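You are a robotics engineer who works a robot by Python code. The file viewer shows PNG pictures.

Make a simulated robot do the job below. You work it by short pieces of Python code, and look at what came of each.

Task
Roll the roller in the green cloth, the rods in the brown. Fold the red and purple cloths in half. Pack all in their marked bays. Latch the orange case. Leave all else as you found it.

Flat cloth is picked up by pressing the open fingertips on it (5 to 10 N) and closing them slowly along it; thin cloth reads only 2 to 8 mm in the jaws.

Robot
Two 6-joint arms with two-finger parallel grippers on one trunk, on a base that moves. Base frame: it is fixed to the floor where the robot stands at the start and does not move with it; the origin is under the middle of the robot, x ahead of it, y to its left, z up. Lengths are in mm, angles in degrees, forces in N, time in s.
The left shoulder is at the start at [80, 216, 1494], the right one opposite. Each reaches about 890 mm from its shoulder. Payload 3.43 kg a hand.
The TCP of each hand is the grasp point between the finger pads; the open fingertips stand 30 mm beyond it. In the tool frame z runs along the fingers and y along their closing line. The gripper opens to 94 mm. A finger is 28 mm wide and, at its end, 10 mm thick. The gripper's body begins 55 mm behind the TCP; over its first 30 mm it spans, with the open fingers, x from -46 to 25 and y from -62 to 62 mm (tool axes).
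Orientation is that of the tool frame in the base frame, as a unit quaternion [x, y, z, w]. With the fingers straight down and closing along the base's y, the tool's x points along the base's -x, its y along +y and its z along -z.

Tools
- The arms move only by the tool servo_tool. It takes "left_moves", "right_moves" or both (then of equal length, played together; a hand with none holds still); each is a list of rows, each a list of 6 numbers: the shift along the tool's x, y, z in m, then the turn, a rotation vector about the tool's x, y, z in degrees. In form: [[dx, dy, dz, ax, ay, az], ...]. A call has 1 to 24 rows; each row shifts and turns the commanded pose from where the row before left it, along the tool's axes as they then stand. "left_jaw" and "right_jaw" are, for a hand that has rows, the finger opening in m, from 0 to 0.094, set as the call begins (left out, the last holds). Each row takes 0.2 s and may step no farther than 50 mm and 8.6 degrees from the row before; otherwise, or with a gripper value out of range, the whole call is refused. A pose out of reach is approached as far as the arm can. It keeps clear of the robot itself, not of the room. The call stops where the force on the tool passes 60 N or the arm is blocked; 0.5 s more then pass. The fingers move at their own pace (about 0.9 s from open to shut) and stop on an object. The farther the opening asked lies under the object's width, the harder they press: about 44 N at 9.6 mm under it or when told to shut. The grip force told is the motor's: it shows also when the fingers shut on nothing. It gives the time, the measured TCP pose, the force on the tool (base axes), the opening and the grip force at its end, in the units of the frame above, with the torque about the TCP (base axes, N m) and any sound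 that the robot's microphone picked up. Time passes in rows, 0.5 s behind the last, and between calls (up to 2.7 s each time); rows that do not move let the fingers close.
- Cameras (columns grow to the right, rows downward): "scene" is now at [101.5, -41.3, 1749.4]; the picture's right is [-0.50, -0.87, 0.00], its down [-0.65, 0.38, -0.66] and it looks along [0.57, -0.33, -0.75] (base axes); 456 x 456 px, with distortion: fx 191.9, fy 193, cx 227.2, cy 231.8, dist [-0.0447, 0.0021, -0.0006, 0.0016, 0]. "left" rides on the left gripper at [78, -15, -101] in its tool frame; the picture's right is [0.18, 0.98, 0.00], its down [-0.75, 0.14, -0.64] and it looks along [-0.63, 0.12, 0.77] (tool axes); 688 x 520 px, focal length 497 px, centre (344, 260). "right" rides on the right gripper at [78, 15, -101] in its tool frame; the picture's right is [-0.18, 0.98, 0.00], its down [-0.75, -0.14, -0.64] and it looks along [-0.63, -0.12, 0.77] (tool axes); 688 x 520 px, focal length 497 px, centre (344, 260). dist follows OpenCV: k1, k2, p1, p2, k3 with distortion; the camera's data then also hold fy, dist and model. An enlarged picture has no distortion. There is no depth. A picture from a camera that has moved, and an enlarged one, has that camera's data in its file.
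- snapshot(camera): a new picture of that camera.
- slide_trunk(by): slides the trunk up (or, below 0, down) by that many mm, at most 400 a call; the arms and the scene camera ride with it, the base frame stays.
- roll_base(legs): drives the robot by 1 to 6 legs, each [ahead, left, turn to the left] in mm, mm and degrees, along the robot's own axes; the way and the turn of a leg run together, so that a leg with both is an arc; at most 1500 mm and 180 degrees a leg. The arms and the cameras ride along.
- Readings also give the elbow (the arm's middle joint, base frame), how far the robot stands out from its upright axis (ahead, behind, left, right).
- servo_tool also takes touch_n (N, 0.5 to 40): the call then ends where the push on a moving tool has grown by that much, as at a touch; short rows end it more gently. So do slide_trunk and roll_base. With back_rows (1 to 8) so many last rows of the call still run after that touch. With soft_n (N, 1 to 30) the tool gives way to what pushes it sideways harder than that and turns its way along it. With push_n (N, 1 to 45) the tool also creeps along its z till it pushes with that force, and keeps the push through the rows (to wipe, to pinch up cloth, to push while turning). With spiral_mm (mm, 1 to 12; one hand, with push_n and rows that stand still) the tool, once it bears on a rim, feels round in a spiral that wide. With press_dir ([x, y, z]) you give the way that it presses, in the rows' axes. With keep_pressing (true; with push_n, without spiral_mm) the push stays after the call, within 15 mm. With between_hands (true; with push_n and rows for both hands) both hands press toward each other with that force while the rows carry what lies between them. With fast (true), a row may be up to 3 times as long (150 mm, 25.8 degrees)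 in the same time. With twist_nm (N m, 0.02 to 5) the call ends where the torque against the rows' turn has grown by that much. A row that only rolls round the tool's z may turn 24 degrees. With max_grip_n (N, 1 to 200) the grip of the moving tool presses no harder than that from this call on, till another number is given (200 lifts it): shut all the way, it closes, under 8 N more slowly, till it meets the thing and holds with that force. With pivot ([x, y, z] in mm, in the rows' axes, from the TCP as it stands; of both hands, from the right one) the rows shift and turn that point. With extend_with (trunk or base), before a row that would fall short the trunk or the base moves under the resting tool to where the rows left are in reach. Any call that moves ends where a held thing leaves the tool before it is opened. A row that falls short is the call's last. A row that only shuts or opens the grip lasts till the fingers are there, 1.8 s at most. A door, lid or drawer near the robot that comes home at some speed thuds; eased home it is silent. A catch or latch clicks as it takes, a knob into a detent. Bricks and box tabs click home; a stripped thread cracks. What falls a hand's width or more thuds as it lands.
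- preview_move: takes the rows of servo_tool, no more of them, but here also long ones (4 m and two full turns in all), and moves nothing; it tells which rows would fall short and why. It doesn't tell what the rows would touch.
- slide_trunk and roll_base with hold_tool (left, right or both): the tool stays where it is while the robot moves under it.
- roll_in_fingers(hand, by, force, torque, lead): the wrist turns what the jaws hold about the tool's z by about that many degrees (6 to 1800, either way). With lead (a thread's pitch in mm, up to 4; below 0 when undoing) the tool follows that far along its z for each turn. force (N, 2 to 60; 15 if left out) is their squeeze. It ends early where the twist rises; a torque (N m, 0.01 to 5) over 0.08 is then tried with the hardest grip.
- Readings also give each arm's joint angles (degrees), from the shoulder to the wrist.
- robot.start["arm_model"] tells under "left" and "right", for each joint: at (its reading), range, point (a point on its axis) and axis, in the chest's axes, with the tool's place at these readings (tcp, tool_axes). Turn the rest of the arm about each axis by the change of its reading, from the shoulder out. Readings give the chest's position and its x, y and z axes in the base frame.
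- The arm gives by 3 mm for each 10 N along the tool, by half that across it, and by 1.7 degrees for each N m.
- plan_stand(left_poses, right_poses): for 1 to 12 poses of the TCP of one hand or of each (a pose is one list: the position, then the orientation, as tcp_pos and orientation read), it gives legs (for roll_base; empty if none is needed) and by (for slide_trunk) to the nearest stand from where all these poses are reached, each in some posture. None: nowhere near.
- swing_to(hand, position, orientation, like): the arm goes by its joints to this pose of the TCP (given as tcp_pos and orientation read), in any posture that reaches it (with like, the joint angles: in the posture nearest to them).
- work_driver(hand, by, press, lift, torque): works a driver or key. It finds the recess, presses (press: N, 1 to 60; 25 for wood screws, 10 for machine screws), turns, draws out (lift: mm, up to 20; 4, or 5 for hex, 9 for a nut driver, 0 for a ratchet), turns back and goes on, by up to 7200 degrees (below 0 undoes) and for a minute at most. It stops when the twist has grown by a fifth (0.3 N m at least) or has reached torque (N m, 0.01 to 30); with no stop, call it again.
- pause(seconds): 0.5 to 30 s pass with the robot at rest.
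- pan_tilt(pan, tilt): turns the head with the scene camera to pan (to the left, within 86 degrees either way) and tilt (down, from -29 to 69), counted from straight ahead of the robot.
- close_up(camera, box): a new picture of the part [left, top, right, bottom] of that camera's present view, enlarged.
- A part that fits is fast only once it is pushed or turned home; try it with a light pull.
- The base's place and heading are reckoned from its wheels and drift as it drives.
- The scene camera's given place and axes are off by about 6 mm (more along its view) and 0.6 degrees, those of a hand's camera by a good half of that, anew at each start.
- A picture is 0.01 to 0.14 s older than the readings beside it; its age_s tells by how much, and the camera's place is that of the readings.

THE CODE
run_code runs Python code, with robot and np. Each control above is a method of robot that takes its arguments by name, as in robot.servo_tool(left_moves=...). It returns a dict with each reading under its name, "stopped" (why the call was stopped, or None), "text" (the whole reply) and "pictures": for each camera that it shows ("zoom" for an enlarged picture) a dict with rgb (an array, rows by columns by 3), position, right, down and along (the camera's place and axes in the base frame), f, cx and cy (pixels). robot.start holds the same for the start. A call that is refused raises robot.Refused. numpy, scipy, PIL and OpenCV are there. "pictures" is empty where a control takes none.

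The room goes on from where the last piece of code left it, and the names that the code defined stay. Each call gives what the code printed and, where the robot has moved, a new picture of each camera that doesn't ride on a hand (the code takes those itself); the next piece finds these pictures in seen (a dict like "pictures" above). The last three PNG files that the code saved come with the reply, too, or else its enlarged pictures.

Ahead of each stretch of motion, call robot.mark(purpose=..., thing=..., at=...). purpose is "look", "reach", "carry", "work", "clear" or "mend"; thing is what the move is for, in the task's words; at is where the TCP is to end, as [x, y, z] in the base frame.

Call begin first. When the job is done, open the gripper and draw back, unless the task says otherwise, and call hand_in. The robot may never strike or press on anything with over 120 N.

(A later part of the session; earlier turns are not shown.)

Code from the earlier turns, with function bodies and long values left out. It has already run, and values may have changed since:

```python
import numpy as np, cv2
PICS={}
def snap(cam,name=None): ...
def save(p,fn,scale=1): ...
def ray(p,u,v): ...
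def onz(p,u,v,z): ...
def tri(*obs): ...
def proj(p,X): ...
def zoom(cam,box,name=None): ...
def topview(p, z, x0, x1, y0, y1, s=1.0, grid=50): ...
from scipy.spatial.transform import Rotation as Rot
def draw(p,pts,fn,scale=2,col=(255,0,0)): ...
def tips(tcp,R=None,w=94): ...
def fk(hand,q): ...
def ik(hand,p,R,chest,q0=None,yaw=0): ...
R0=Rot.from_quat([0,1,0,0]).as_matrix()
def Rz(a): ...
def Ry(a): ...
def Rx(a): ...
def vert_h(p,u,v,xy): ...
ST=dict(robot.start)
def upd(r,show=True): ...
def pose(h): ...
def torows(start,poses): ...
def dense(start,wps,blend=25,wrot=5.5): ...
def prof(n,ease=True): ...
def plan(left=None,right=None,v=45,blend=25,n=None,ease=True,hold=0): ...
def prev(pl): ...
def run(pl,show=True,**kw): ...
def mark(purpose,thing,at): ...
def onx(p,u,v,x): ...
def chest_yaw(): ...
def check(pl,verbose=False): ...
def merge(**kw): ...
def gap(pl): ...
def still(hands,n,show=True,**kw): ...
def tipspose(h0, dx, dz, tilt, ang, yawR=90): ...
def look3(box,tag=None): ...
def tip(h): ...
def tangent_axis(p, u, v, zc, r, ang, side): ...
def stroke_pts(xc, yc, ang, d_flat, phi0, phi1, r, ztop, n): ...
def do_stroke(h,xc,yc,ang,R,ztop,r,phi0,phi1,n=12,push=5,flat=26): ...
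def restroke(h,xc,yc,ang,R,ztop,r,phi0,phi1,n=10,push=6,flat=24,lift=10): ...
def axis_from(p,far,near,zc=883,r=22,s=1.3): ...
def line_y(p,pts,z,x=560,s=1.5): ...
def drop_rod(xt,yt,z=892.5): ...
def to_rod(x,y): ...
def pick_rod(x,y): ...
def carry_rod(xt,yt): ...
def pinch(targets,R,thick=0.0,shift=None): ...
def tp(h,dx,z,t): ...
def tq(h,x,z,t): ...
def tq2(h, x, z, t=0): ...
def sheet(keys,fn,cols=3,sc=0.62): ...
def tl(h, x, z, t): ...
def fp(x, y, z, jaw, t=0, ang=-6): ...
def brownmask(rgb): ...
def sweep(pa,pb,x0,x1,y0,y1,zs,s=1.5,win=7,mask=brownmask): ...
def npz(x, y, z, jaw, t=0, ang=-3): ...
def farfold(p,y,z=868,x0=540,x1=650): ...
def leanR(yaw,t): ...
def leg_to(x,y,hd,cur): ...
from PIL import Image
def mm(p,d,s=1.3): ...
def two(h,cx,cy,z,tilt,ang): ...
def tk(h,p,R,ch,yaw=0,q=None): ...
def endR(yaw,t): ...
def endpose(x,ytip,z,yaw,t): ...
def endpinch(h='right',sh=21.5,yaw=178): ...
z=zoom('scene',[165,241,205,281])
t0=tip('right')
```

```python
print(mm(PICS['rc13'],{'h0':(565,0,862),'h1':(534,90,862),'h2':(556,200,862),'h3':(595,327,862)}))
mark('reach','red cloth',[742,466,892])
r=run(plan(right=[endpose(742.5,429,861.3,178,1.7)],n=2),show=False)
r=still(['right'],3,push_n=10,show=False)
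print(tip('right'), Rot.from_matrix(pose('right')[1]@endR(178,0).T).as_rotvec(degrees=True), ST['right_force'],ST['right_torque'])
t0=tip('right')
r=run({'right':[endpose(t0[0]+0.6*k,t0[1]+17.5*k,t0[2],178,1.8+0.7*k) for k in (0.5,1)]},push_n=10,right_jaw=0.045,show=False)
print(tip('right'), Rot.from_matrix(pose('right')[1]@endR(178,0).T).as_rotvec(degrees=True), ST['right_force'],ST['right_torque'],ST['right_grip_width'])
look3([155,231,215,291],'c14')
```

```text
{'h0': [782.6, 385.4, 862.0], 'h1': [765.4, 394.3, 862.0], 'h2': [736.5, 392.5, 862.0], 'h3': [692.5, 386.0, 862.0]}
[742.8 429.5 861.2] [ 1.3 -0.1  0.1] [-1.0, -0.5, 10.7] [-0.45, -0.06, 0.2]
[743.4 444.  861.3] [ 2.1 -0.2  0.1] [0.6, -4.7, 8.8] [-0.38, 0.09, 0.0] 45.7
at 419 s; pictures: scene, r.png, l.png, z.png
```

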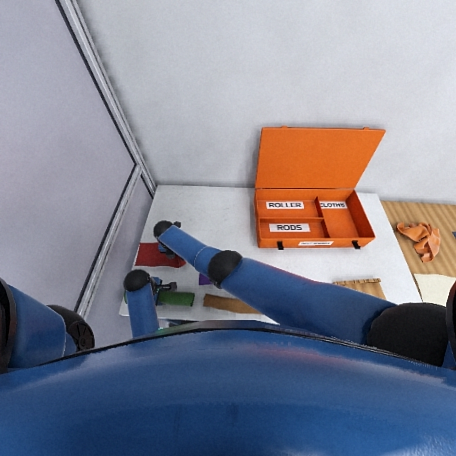

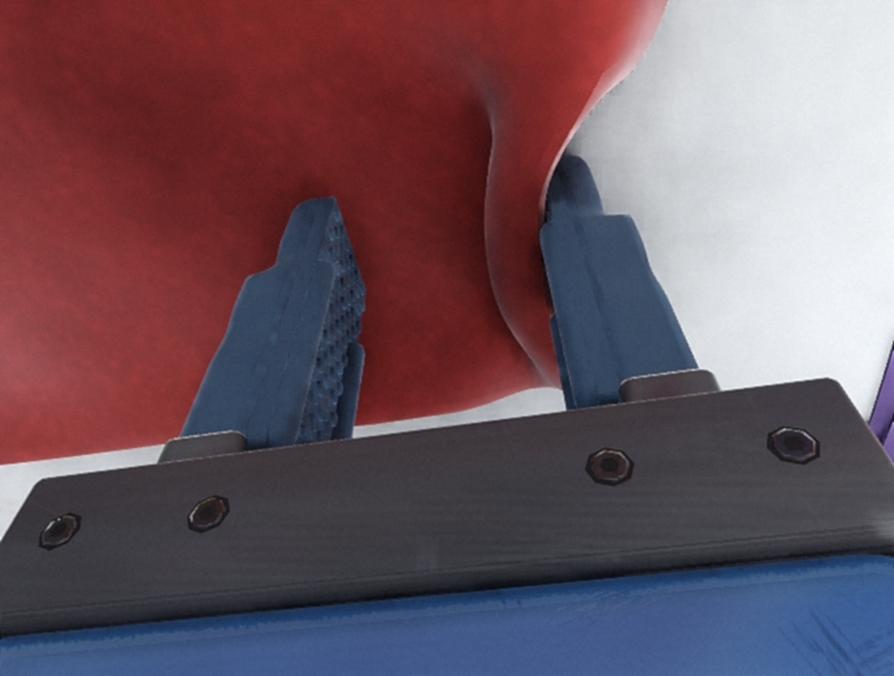

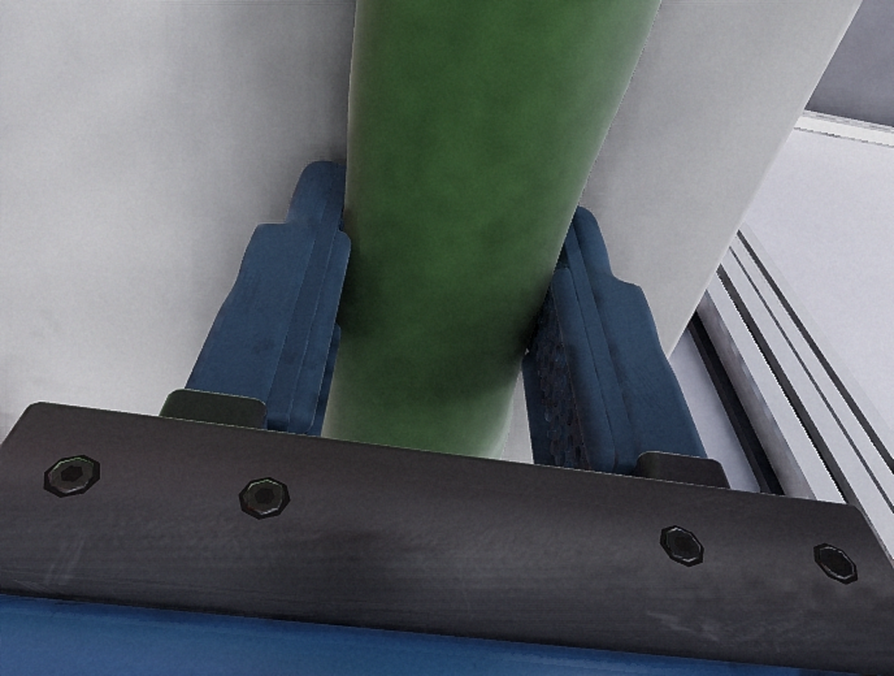

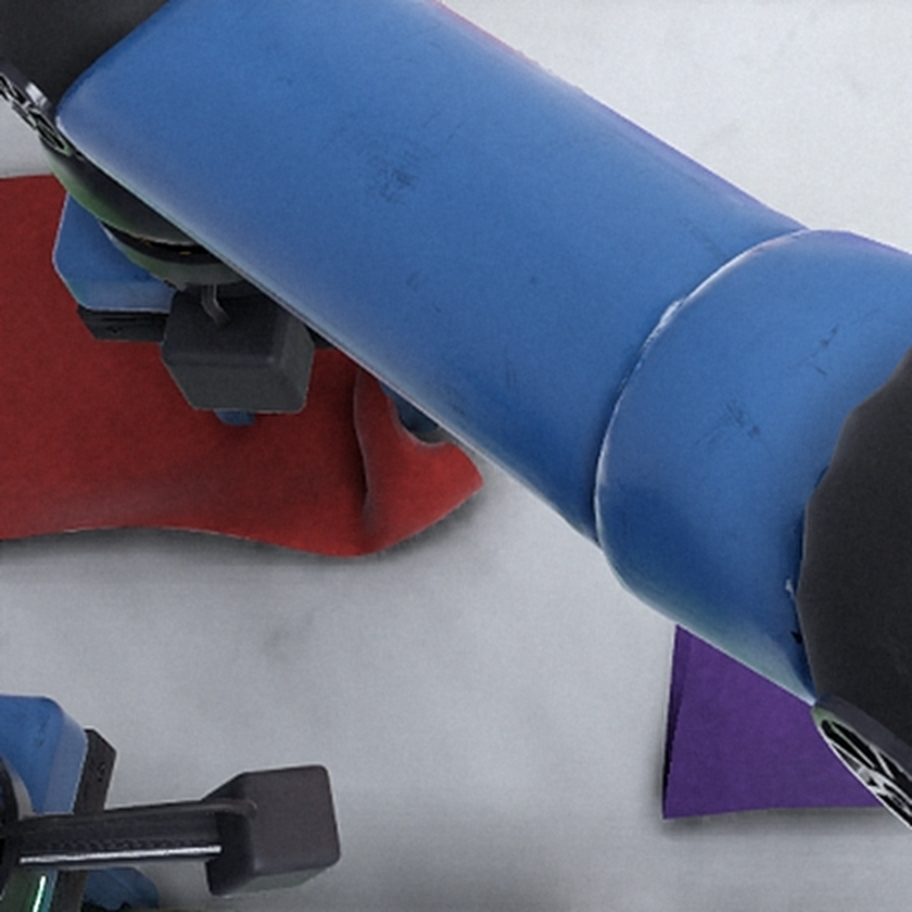

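```python
z=zoom('right',[330,0,560,230]); save(z,'r.png',1.5)
z=zoom('scene',[130,200,310,380],'zc14b')
Image.fromarray(topview(z,862,650,850,340,670,2.4)).save('t.png')
```

```text
at 419 s; pictures: r.png, t.png
```

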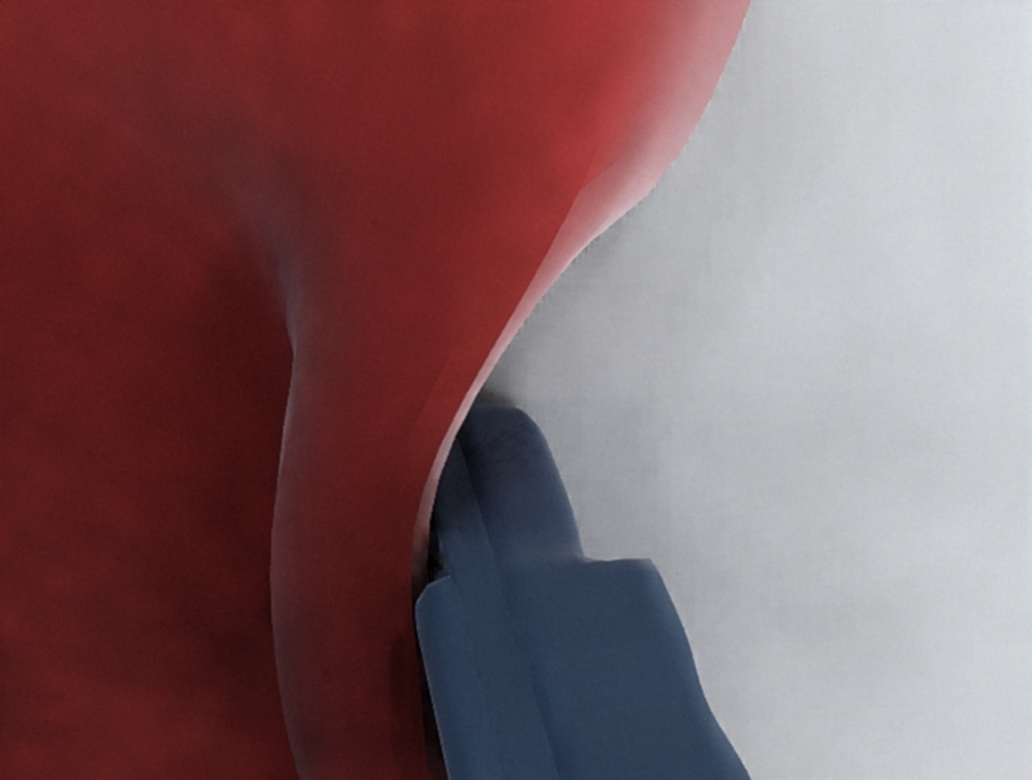

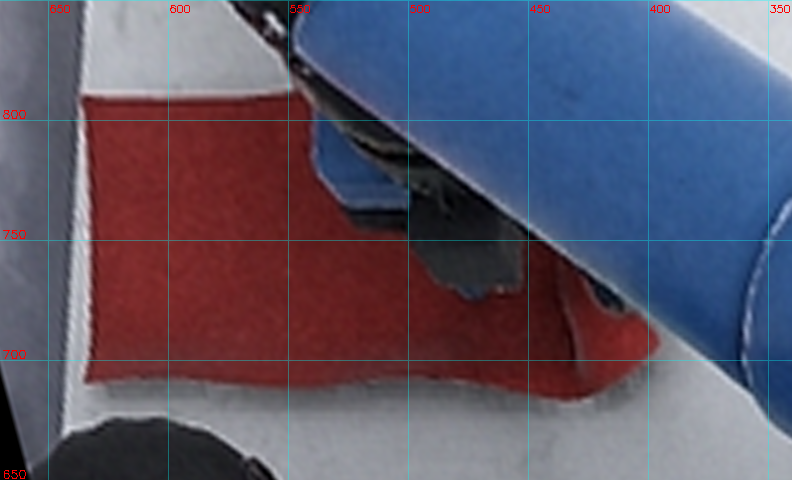

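```python
print(ST['right_joint angles'])
ch=np.array(ST['chest position'])
for y in (444,450,455,460,465):
    p,R=endpose(743.5,y,861.3,178,2.3); print(y,tk('right',p,R,ch,chest_yaw()))
```

```text
[-50.1, 45.5, 0.0, 28.0, 1.3, -71.8, -128.2]
444 ([-50, 45, 0, 28, 2, -72, -128], 0.0, [555.0, 209.0, 1222.0])
450 ([-50, 48, 0, 22, 2, -69, -128], 0.0, [561.0, 219.0, 1237.0])
455 ([-51, 53, 0, 12, 2, -64, -128], 0.8, [570.0, 233.0, 1262.0])
460 ([-51, 53, 0, 12, 2, -63, -128], 3.3, [568.0, 234.0, 1262.0])
465 ([-51, 53, 0, 12, 2, -63, -127], 5.8, [567.0, 235.0, 1263.0])
at 419 s; pictures: none, as the robot has not moved
```

```python
r=upd(robot.slide_trunk(by=-40,hold_tool='both'))
t0=tip('right'); print(t0)
r=run({'right':[endpose(t0[0]+0.5*k,t0[1]+13.5*k,t0[2],178,2.2+0.6*k) for k in (0.5,1)]},push_n=10,right_jaw=0.018,show=False)
print(tip('right'), Rot.from_matrix(pose('right')[1]@endR(178,0).T).as_rotvec(degrees=True), ST['right_force'],ST['right_torque'],ST['right_grip_width'],ST['right_grip_force'])
z=zoom('right',[230,0,490,260]); save(z,'l.png',1.5)
t0=tip('right')
r=run({'right':[endpose(t0[0],t0[1]+5*k,t0[2],178,2.8) for k in (0.5,1,1,1)]},push_n=7,right_jaw=0.0,show=False)
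print(tip('right'), ST['right_force'],ST['right_torque'],ST['right_grip_width'],ST['right_grip_force'])
save(snap('right','rc15'),'r.png',1.3)
z=zoom('scene',[150,231,210,291]); save(z,'z.png',1.7)
```

```text
t 420.5 stopped the held thing left the tool; the commanded pose is now the measured one
  left [556.3, 488.1, 901.4] F [0.2, -0.7, 1.0] w 43.8 g 17.7 q [19.3, -25.4, 0.0, 129.2, 0.1, -103.9, 66.9]
  right [743.1, 445.2, 891.5] F [0.9, 1.4, 2.4] w 45.1 g 0.1 q [-50.2, 40.7, 0.0, 44.6, 1.4, -83.4, -128.1]
  > stopped: the held thing left the tool; the commanded pose is now the measured one
  base [288.1, 207.0, 0.2] chest [293.0, 207.9, 1410.0]
[743.1 446.5 861.5]
[744.2 462.  861.4] [ 3.1 -0.4  0.2] [0.5, 2.0, 8.4] [0.1, 0.13, 0.01] 18.4 1.6
[744.2 466.1 862.1] [1.1, -0.2, 6.7] [-0.01, 0.01, -0.03] 6.5 36.9
at 423 s; pictures: scene, l.png, r.png, z.png
```

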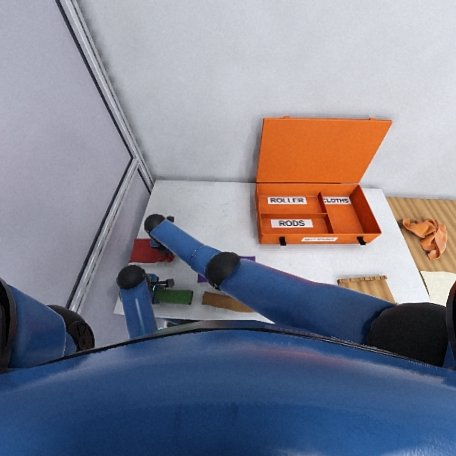

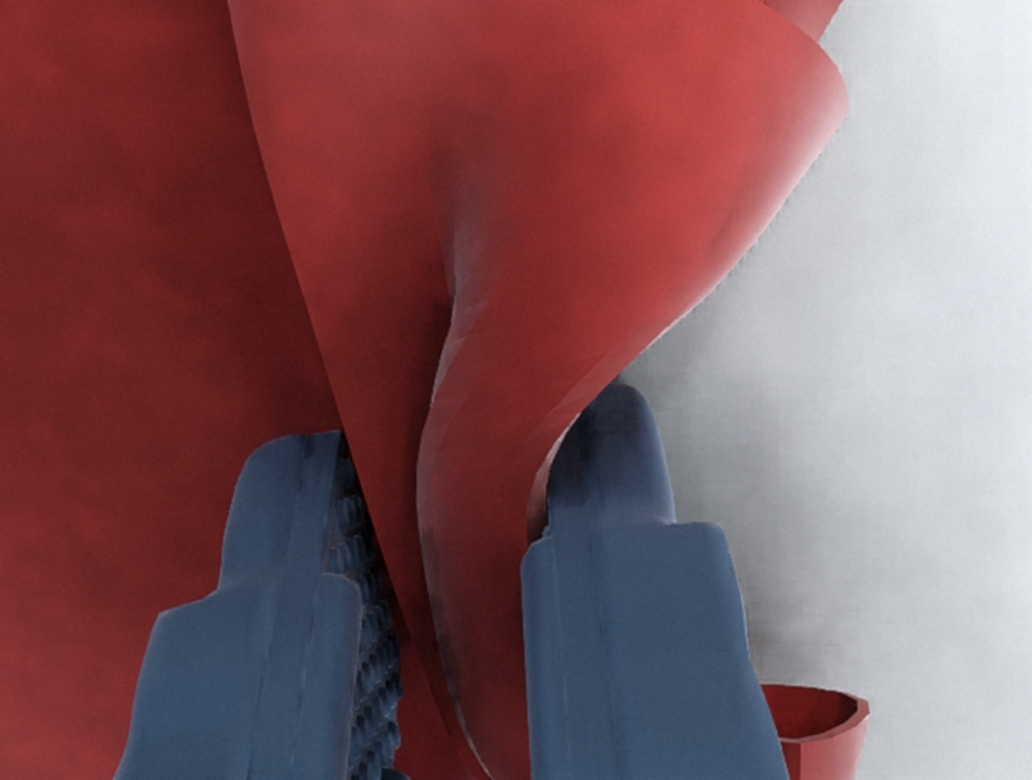

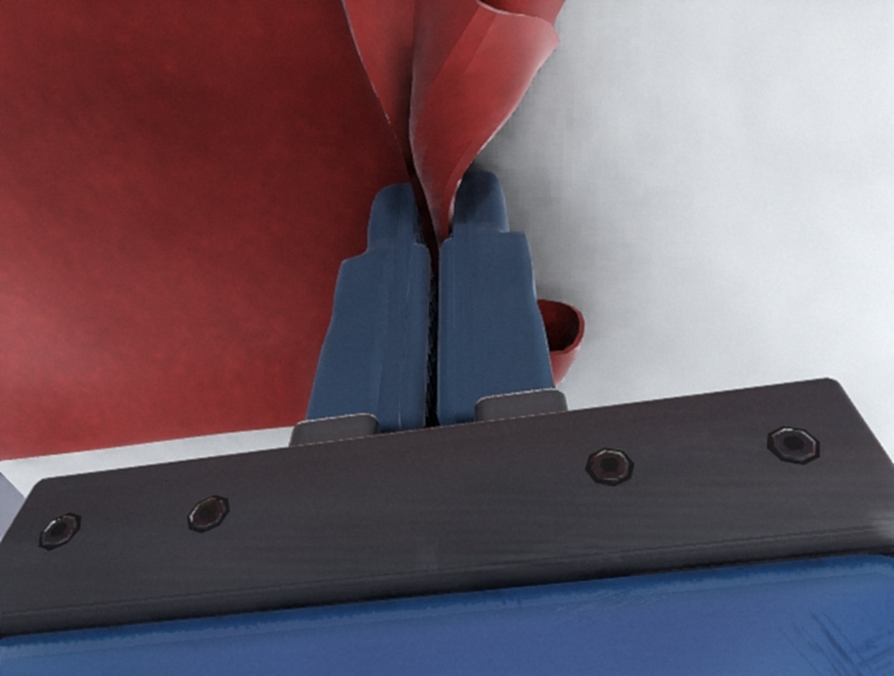

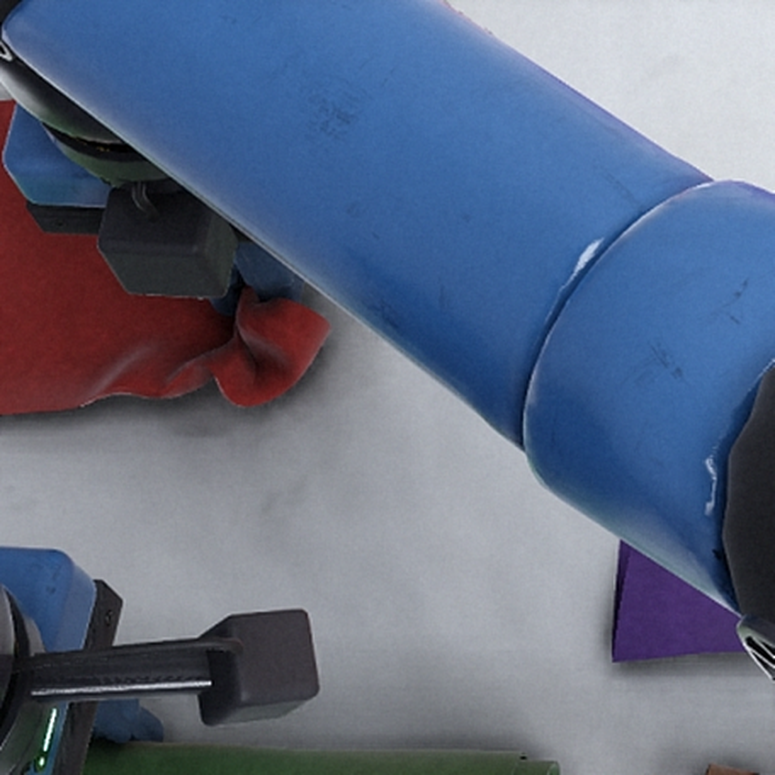

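```python
mark('carry','red cloth',[730,470,985])
t0=tip('right')
r=run(plan(right=[endpose(t0[0]-2,t0[1]+2,t0[2]+40,178,2),endpose(t0[0]-10,t0[1]+5,t0[2]+90,178,0)],v=28))
look3([135,215,215,295],'c16')
```

```text
t 424.7 stopped None
  left [556.3, 487.9, 901.3] F [0.3, -1.2, 1.0] w 43.8 g 17.7 q [19.3, -25.4, 0.0, 129.2, 0.1, -103.9, 66.9]
  right [734.5, 470.9, 980.7] F [1.0, 2.1, 0.2] w 6.5 g 36.4 q [-52.9, 44.8, 0.0, 53.0, -0.1, -98.3, -125.2]
  > right joints allow a turn about the tool's z of: [290.0, -40.0]
  base [288.1, 207.0, 0.2] chest [292.8, 207.7, 1410.0]
at 425 s; pictures: scene, r.png, l.png, z.png
```

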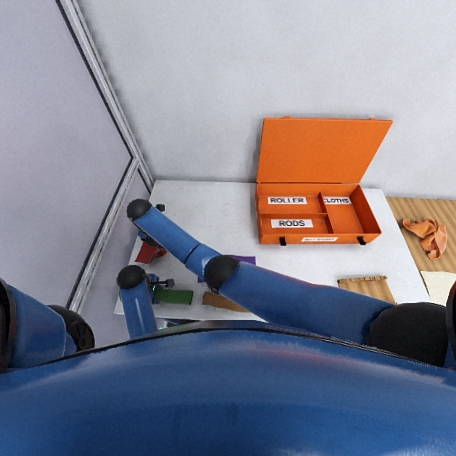

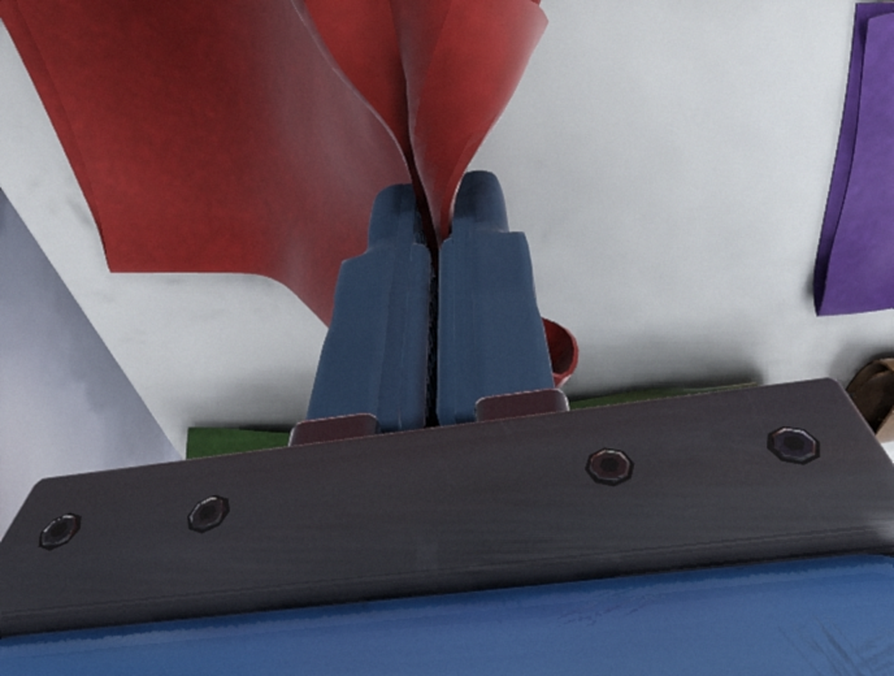

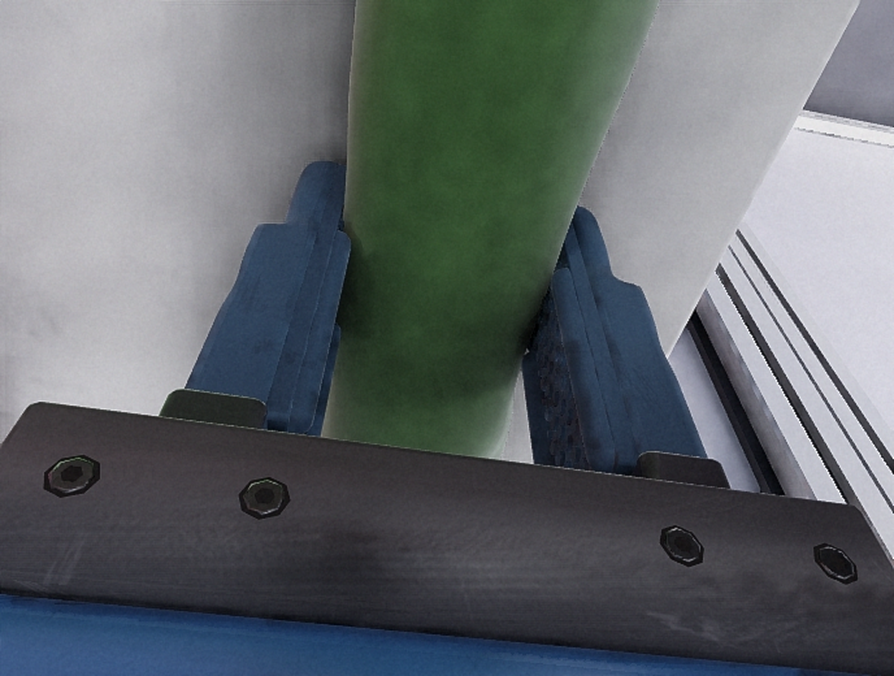

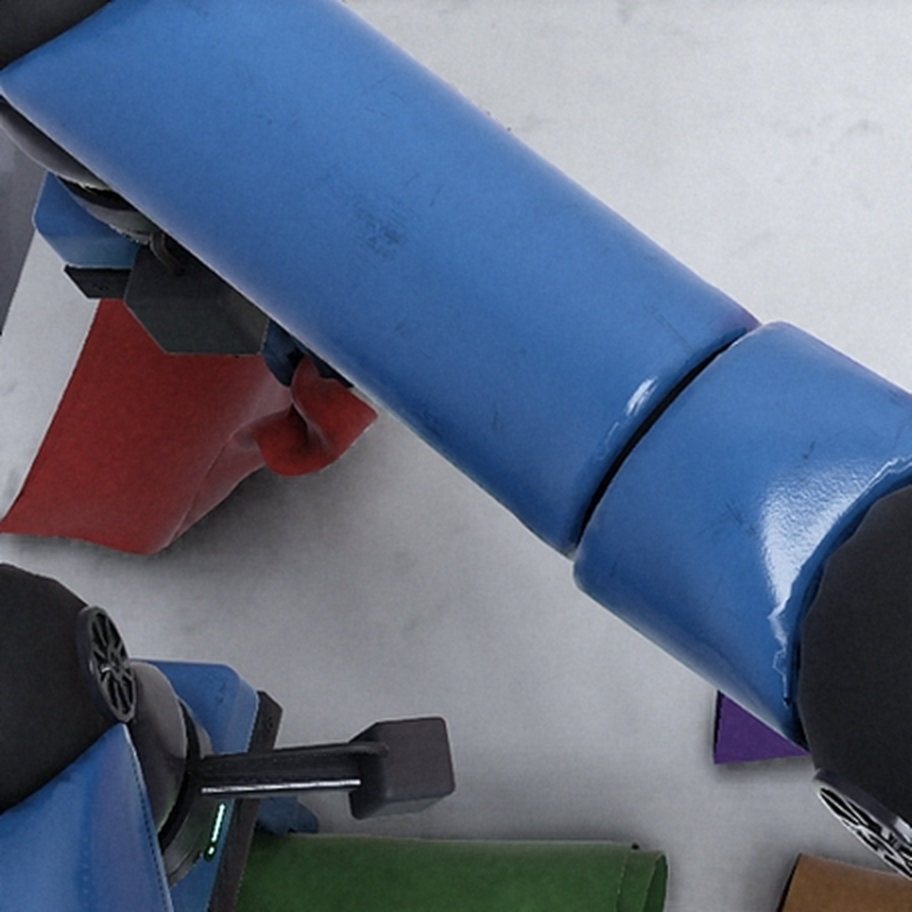

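```python
mark('carry','red cloth and green cloth with roller',[830,-358,1175])
r=upd(robot.slide_trunk(by=40))
def tp(x,y,z,R): return (np.array([x,y,z],float)-30*R[:,2],R)
def leanD(yaw,t,az=0): return Rz(az)@Ry(-t)@Rz(-az)@Rz(yaw)@R0
wr=[tp(722,455,1060,leanD(172,8,50)),tp(735,330,1130,leanD(148,22,40)),tp(790,130,1150,leanD(112,28,18)),tp(835,5,1150,leanD(90,30,0))]
wl=[([570,486,985],leanR(87,8)),([650,470,1022],leanR(90.4,16))]
pl=plan(left=wl,right=wr,v=42,blend=45)
print(len(pl['left']),gap(pl)); check(pl); prev(pl)
```

```text
t 426.1 stopped None
  left [557.2, 489.0, 940.4] F [-0.9, -0.4, -4.1] w 43.8 g 17.5 q [19.4, -25.3, 0.0, 129.0, 0.1, -103.8, 66.8]
  right [735.3, 471.4, 1018.9] F [0.1, 2.5, 0.5] w 6.5 g 36.1 q [-52.9, 44.9, 0.0, 52.7, -0.1, -98.1, -125.2]
  base [288.1, 207.0, 0.2] chest [293.6, 208.6, 1449.8]
15 155
left rows 15 ik worst 0.0 elbow min z 1092 end q [  11.  -17.    0.  137.    3. -104.   80.]
right 4 [ 725.  358. 1139.] [ -46.   25.    0.  109.   -1. -115. -109.] 3.6
right 5 [ 728.  322. 1155.] [ -43.   21.    0.  117.   -1. -115. -106.] 6.8
right 6 [ 736.  284. 1161.] [ -39.   18.    0.  123.   -2. -115. -103.] 10.7
right 7 [ 746.  244. 1165.] [ -35.   16.    0.  127.   -2. -115. -100.] 12.0
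right 8 [ 756.  205. 1169.] [ -29.   14.    0.  130.   -1. -115.  -98.] 12.6
right 9 [ 766.  165. 1173.] [ -24.   13.    0.  132.   -1. -115.  -96.] 12.6
right 10 [ 777.  126. 1176.] [ -18.   12.    0.  134.   -0. -115.  -94.] 11.8
right 11 [ 790.   88. 1176.] [ -13.   13.    0.  133.   -0. -115.  -92.] 9.7
right 12 [ 804.   49. 1176.] [  -8.   14.    0.  132.   -1. -115.  -91.] 6.5
right 13 [ 814.   20. 1176.] [  -4.   15.    0.  131.   -1. -115.  -90.] 3.8
right 14 [ 820.    5. 1176.] [  -2.   15.    0.  130.   -1. -115.  -89.] 2.2
right rows 15 ik worst 12.6 elbow min z 1104 end q [  -2.   15.    0.  130.   -1. -115.  -89.]
right hand would fall short: row 5, 6, 7, 9 (row 5: joint 5 at its end (1 is at the shoulder); short by 11.0 mm and 2.0 degrees; the last pose is in reach with the trunk moved by 50.0 mm; with extend_with the robot looks for a place from which the rows are in reach)
at 426 s; pictures: scene
```

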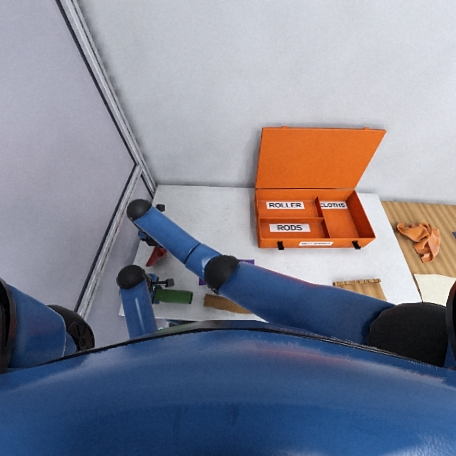

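```python
wr=[tp(728,458,1060,leanD(172,10,50)),tp(775,350,1128,leanD(146,27,40)),tp(845,165,1152,leanD(112,32,19)),tp(875,2,1152,leanD(90,32,0))]
pl=plan(left=wl,right=wr,v=42,blend=45)
print(len(pl['left']),gap(pl)); check(pl)
txt=robot.preview_move(**{h+'_moves':torows(pose(h),ps) for h,ps in pl.items()})['text']; print(txt[:300])
if 'every row' in txt:
    r=run(pl)
    look3([150,150,330,330],'c17')
```

```text
16 167
left rows 16 ik worst 0.0 elbow min z 1092 end q [  11.  -17.    0.  137.    3. -104.   80.]
right rows 16 ik worst 0.0 elbow min z 1119 end q [  -1.   19.    0.  123.   -1. -111.  -89.]
every row is in reach
t 430.6 stopped None
  left [649.3, 470.1, 1023.5] F [-1.3, -0.3, -4.3] w 43.9 g 18.3 q [11.6, -16.6, 0.0, 137.0, 3.0, -104.6, 79.7]
  right [858.4, 0.9, 1177.5] F [-0.6, 0.5, 2.2] w 6.1 g 34.7 q [-1.1, 19.5, 0.0, 123.5, -0.6, -111.1, -89.4]
  > left joints allow a turn about the tool's z of: [250.0, -90.0]
  > right joints allow a turn about the tool's z of: [260.0, -80.0]
  base [288.1, 207.0, 0.2] chest [293.3, 208.0, 1449.9]
at 431 s; pictures: scene, r.png, l.png, z.png
```

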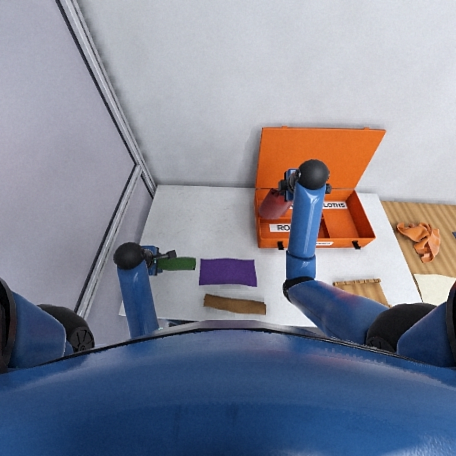

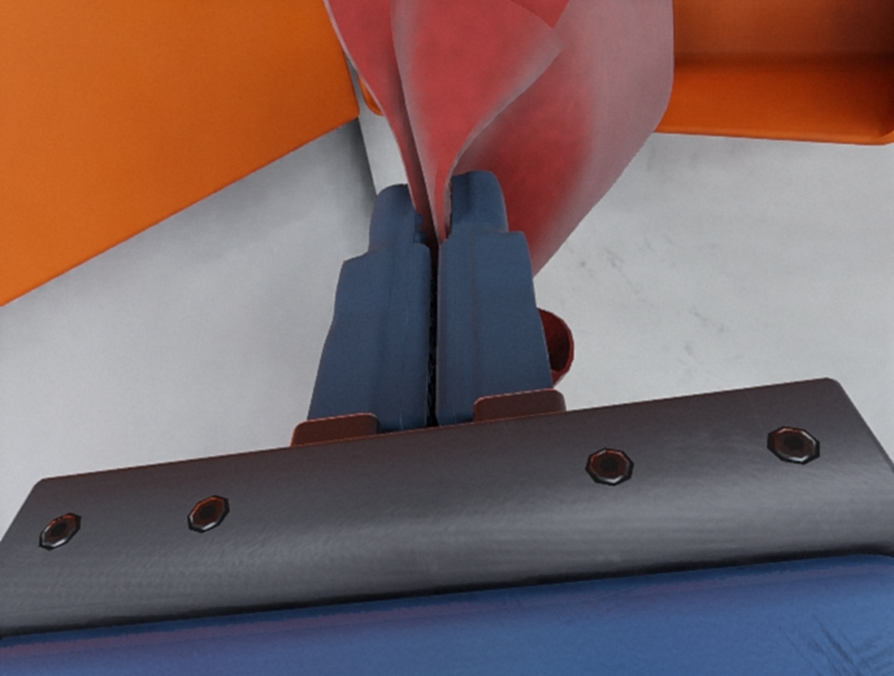

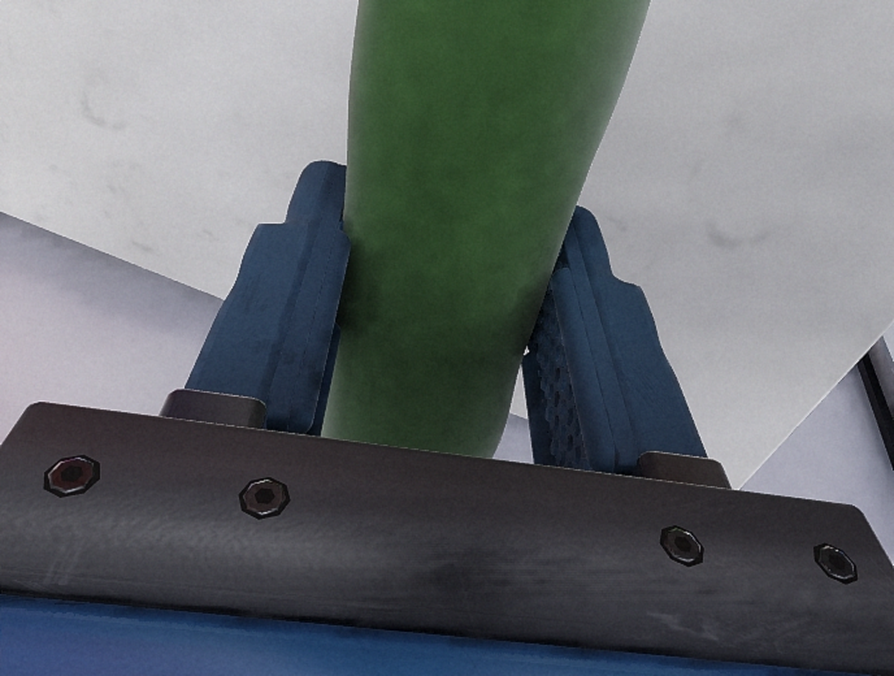

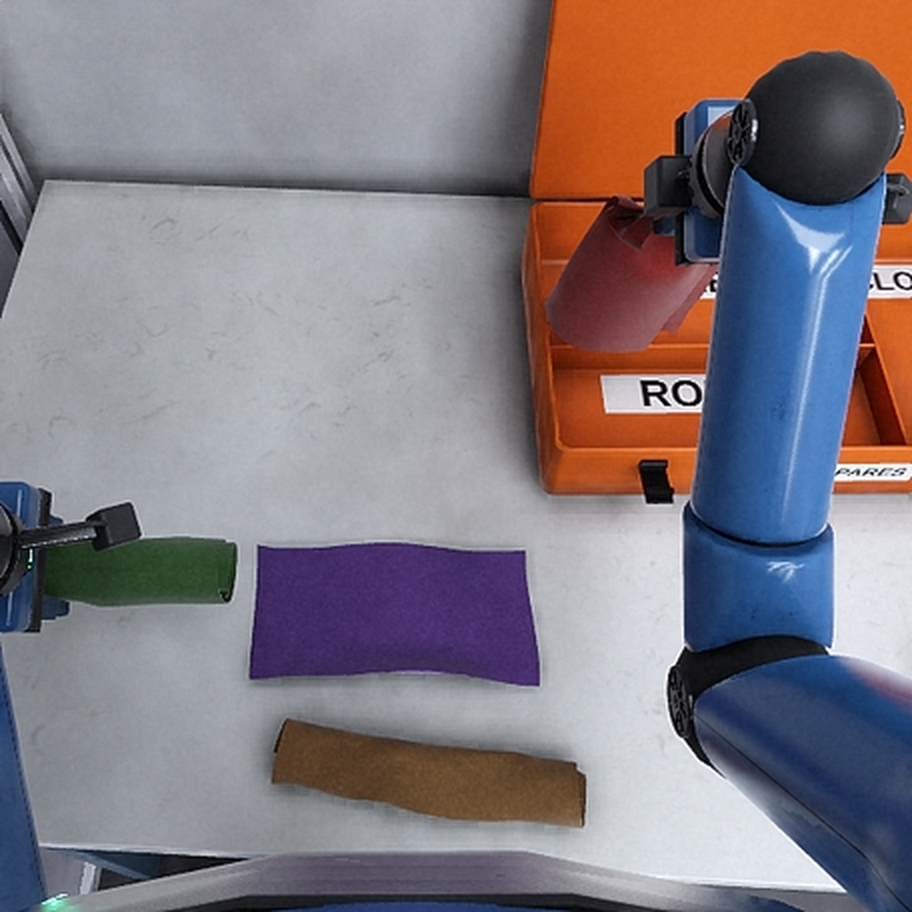

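```python
z=zoom('scene',[250,175,305,230],'red_h1'); save(z,'z.png',1.8)
z=zoom('scene',[185,240,285,340],'pb1')
Image.fromarray(topview(z,863,470,770,20,360,3)).save('t.png')
```

```text
at 431 s; pictures: z.png, t.png
```

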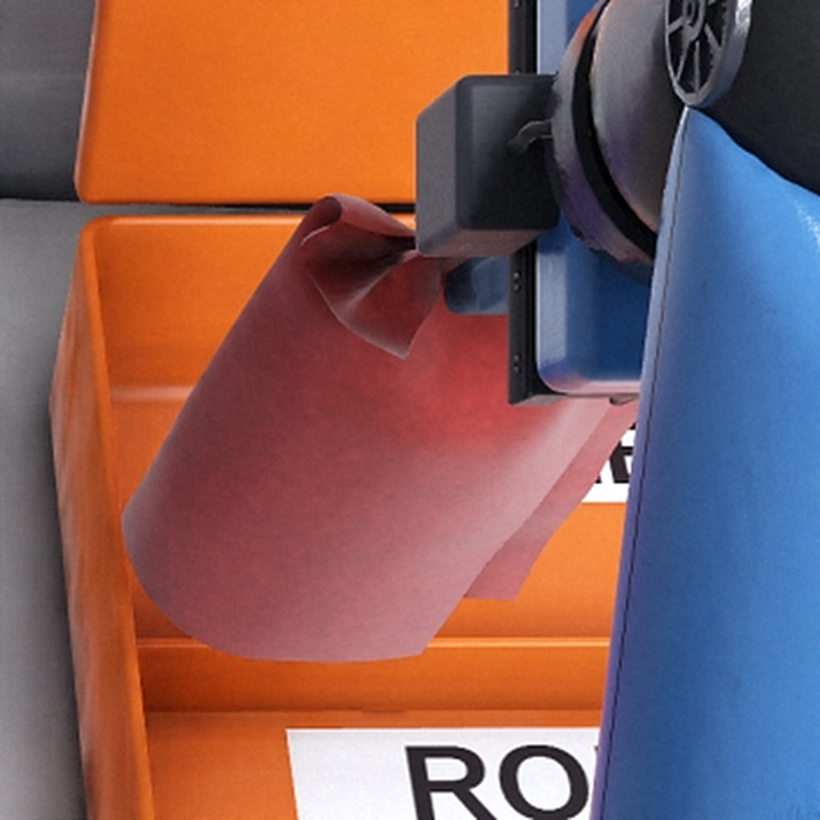

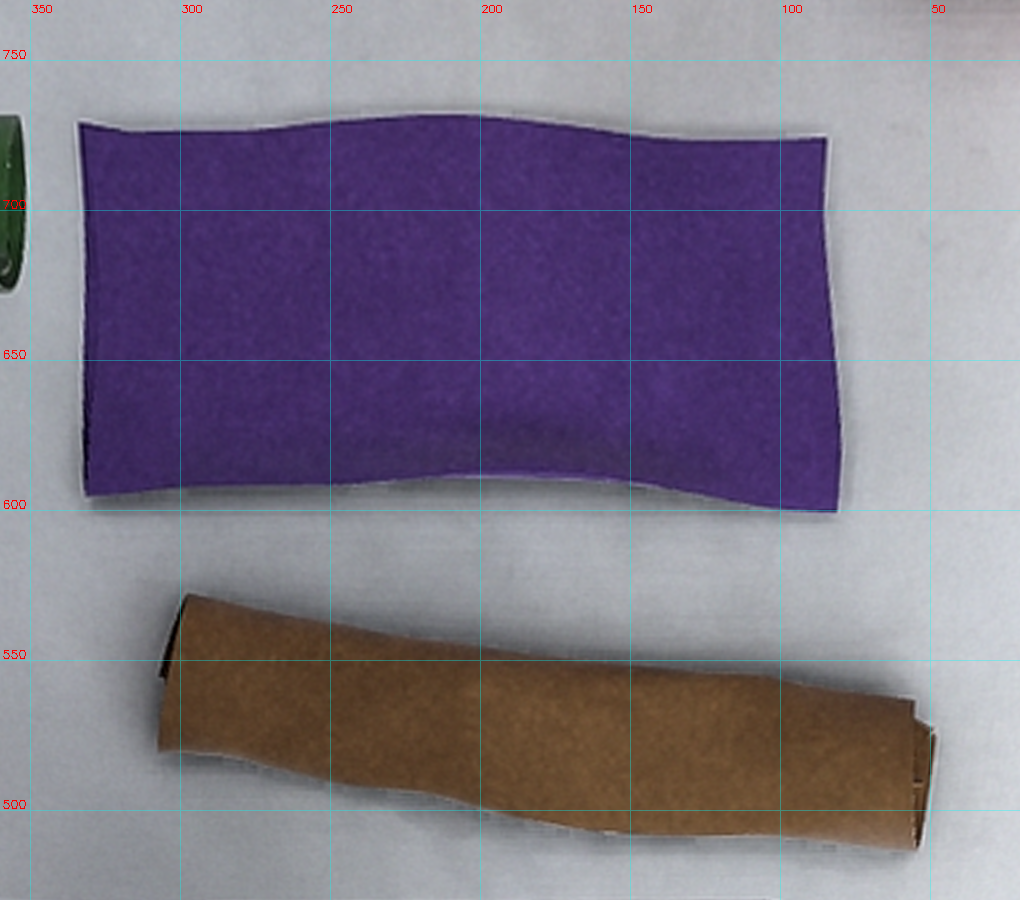

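```python
print(mm(PICS['rc17'],{'rimL1':(657,133,955),'rimFL':(888,145,955),'rimBL':(375,115,955),'lidc':(358,118,958)}))
cur=np.array([*ST['chest position'][:2],chest_yaw()])
leg=leg_to(293,-148,0,cur); print(cur,leg)
r=upd(robot.roll_base(legs=[leg]))
look3([150,130,330,310],'c18')
```

```text
{'rimL1': [888.0, 64.2, 955.0], 'rimFL': [792.6, 63.2, 955.0], 'rimBL': [1064.6, 64.0, 955.0], 'lidc': [1076.5, 65.2, 958.0]}
[293.3 208.    0.1] [-0.5669997435006495, -355.9997082502664, -0.08594360481195855]
t 433.6 stopped None
  left [650.8, 123.1, 1022.5] F [0.3, -1.5, -6.9] w 43.9 g 18.3 q [11.5, -16.7, 0.0, 137.0, 3.0, -104.4, 79.8]
  right [857.3, -346.5, 1177.9] F [-1.5, 0.6, 3.0] w 6.1 g 35.3 q [-1.2, 19.5, 0.0, 123.5, -0.6, -111.1, -88.9]
  base [294.5, -136.1, -0.3] chest [293.4, -135.8, 1449.9]
at 434 s; pictures: scene, r.png, l.png, z.png
```

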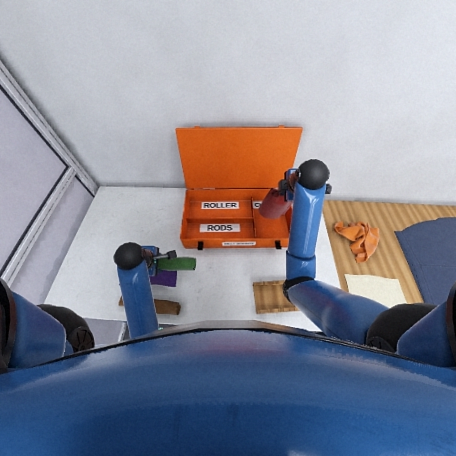

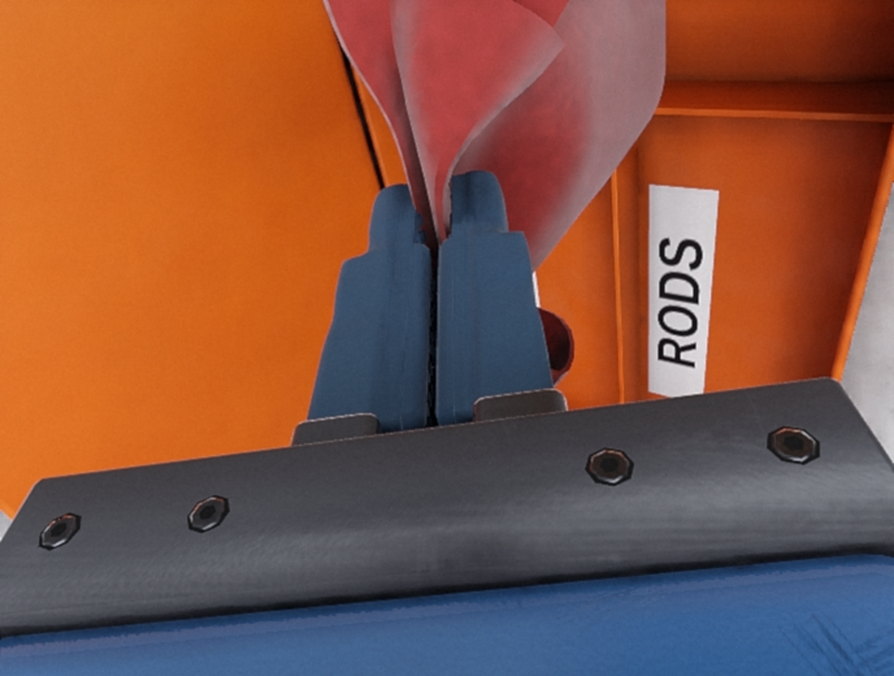

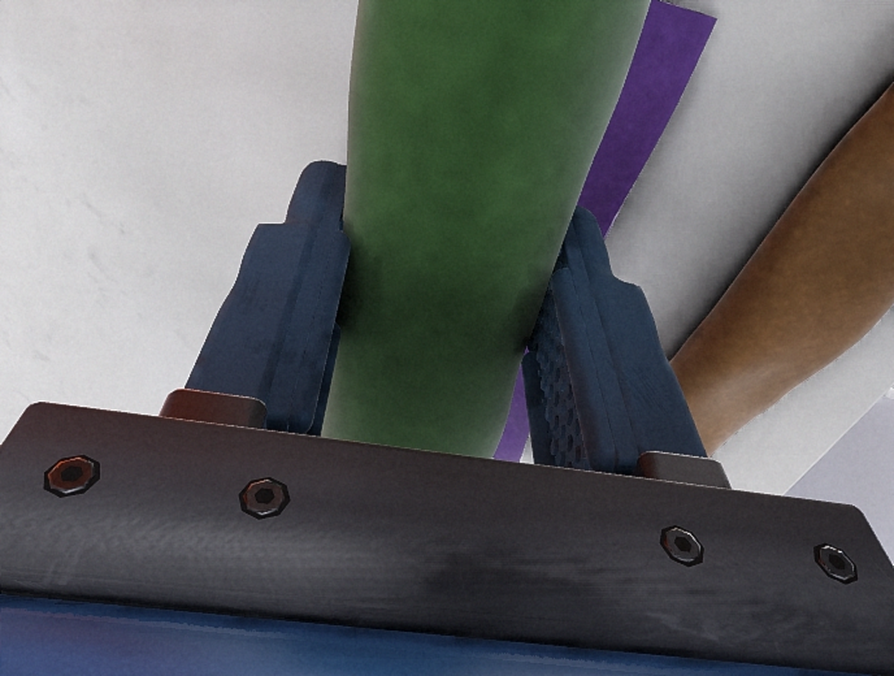

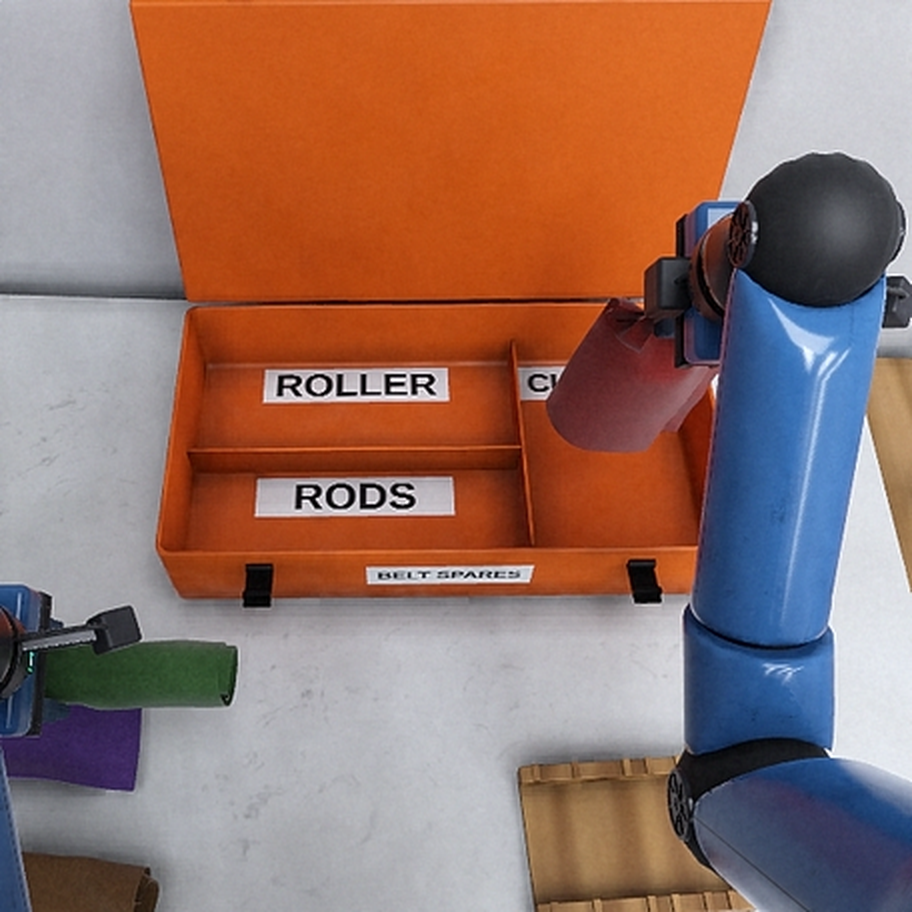

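```python
Z,RC=PICS['zc18'],PICS['rc18']
for k,(a,b) in {'lab_fr':((453,476),(649,185)),'lab_nr':((455,515),(719,190)),'lab_fl':((256,478),(647,392))}.items():
    X,e=tri((Z,a[0]/2,a[1]/2),(RC,b[0]/1.3,b[1]/1.3)); print(k,X.round(1),e, onz(Z,a[0]/2,a[1]/2,864).round(1), onz(RC,b[0]/1.3,b[1]/1.3,864).round(1))
print(mm(RC,{'frontrim_out1':(893,140,955),'frontrim_out2':(842,378,955),'frontrim_in1':(893,108,955),'frontrim_in2':(832,378,955),'div_top1':(660,111,903),'div_top2':(880,119,903),'div_bot1':(668,82,864),'div_bot2':(880,84,864),'ldiv_top':(613,180,903),'ldiv_top2':(621,400,903),'ldiv_bot':(637,150,864),'ldiv_bot2':(638,398,864),'backrim1':(362,95,955),'backrim2':(392,180,955)}))
print(mm(Z,{'FL':(157,555,955),'BL':(187,304,955),'T':(521,447,903),'Dl':(188,452,903),'Db':(513,341,903),'floorBL':(207,366,864),'backfloor':(400,364,864)},2))
print('green ends', mm(Z,{'gr':(237,675,1008)},2))
save(zoom('scene',[250,175,305,230],'red_h2'),'z.png',1.8)
```

```text
lab_fr [ 920.9 -205.9  861.1] [2.3, 2.3] [ 916.5 -206.5  864. ] [ 922.1 -206.1  864. ]
lab_nr [ 875.8 -206.1  859. ] [2.6, 2.6] [ 870.2 -206.7  864. ] [ 877.  -207.1  864. ]
lab_fl [922.2  -2.2 858.4] [3.1, 3.1] [915.1  -4.2 864. ] [923.3  -5.7 864. ]
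{'frontrim_out1': [791.1, -288.7, 955.0], 'frontrim_out2': [786.7, -153.6, 955.0], 'frontrim_in1': [793.8, -302.0, 955.0], 'frontrim_in2': [791.2, -152.0, 955.0], 'div_top1': [903.0, -274.8, 903.0], 'div_top2': [798.4, -274.4, 903.0], 'div_bot1': [910.9, -275.7, 864.0], 'div_bot2': [802.8, -275.8, 864.0], 'ldiv_top': [931.8, -229.5, 903.0], 'ldiv_top2': [931.5, -30.8, 903.0], 'ldiv_bot': [930.2, -230.8, 864.0], 'ldiv_bot2': [931.3, 4.9, 864.0], 'backrim1': [1070.4, -301.5, 955.0], 'backrim2': [1064.9, -244.2, 955.0]}
{'FL': [778.8, 61.8, 955.0], 'BL': [1068.6, 65.3, 955.0], 'T': [925.6, -272.4, 903.0], 'Dl': [921.4, 59.0, 903.0], 'Db': [1062.0, -273.8, 903.0], 'floorBL': [1061.4, 59.5, 864.0], 'backfloor': [1063.1, -153.4, 864.0]}
green ends {'gr': [648.4, -25.3, 1008.0]}
at 434 s; pictures: z.png
```

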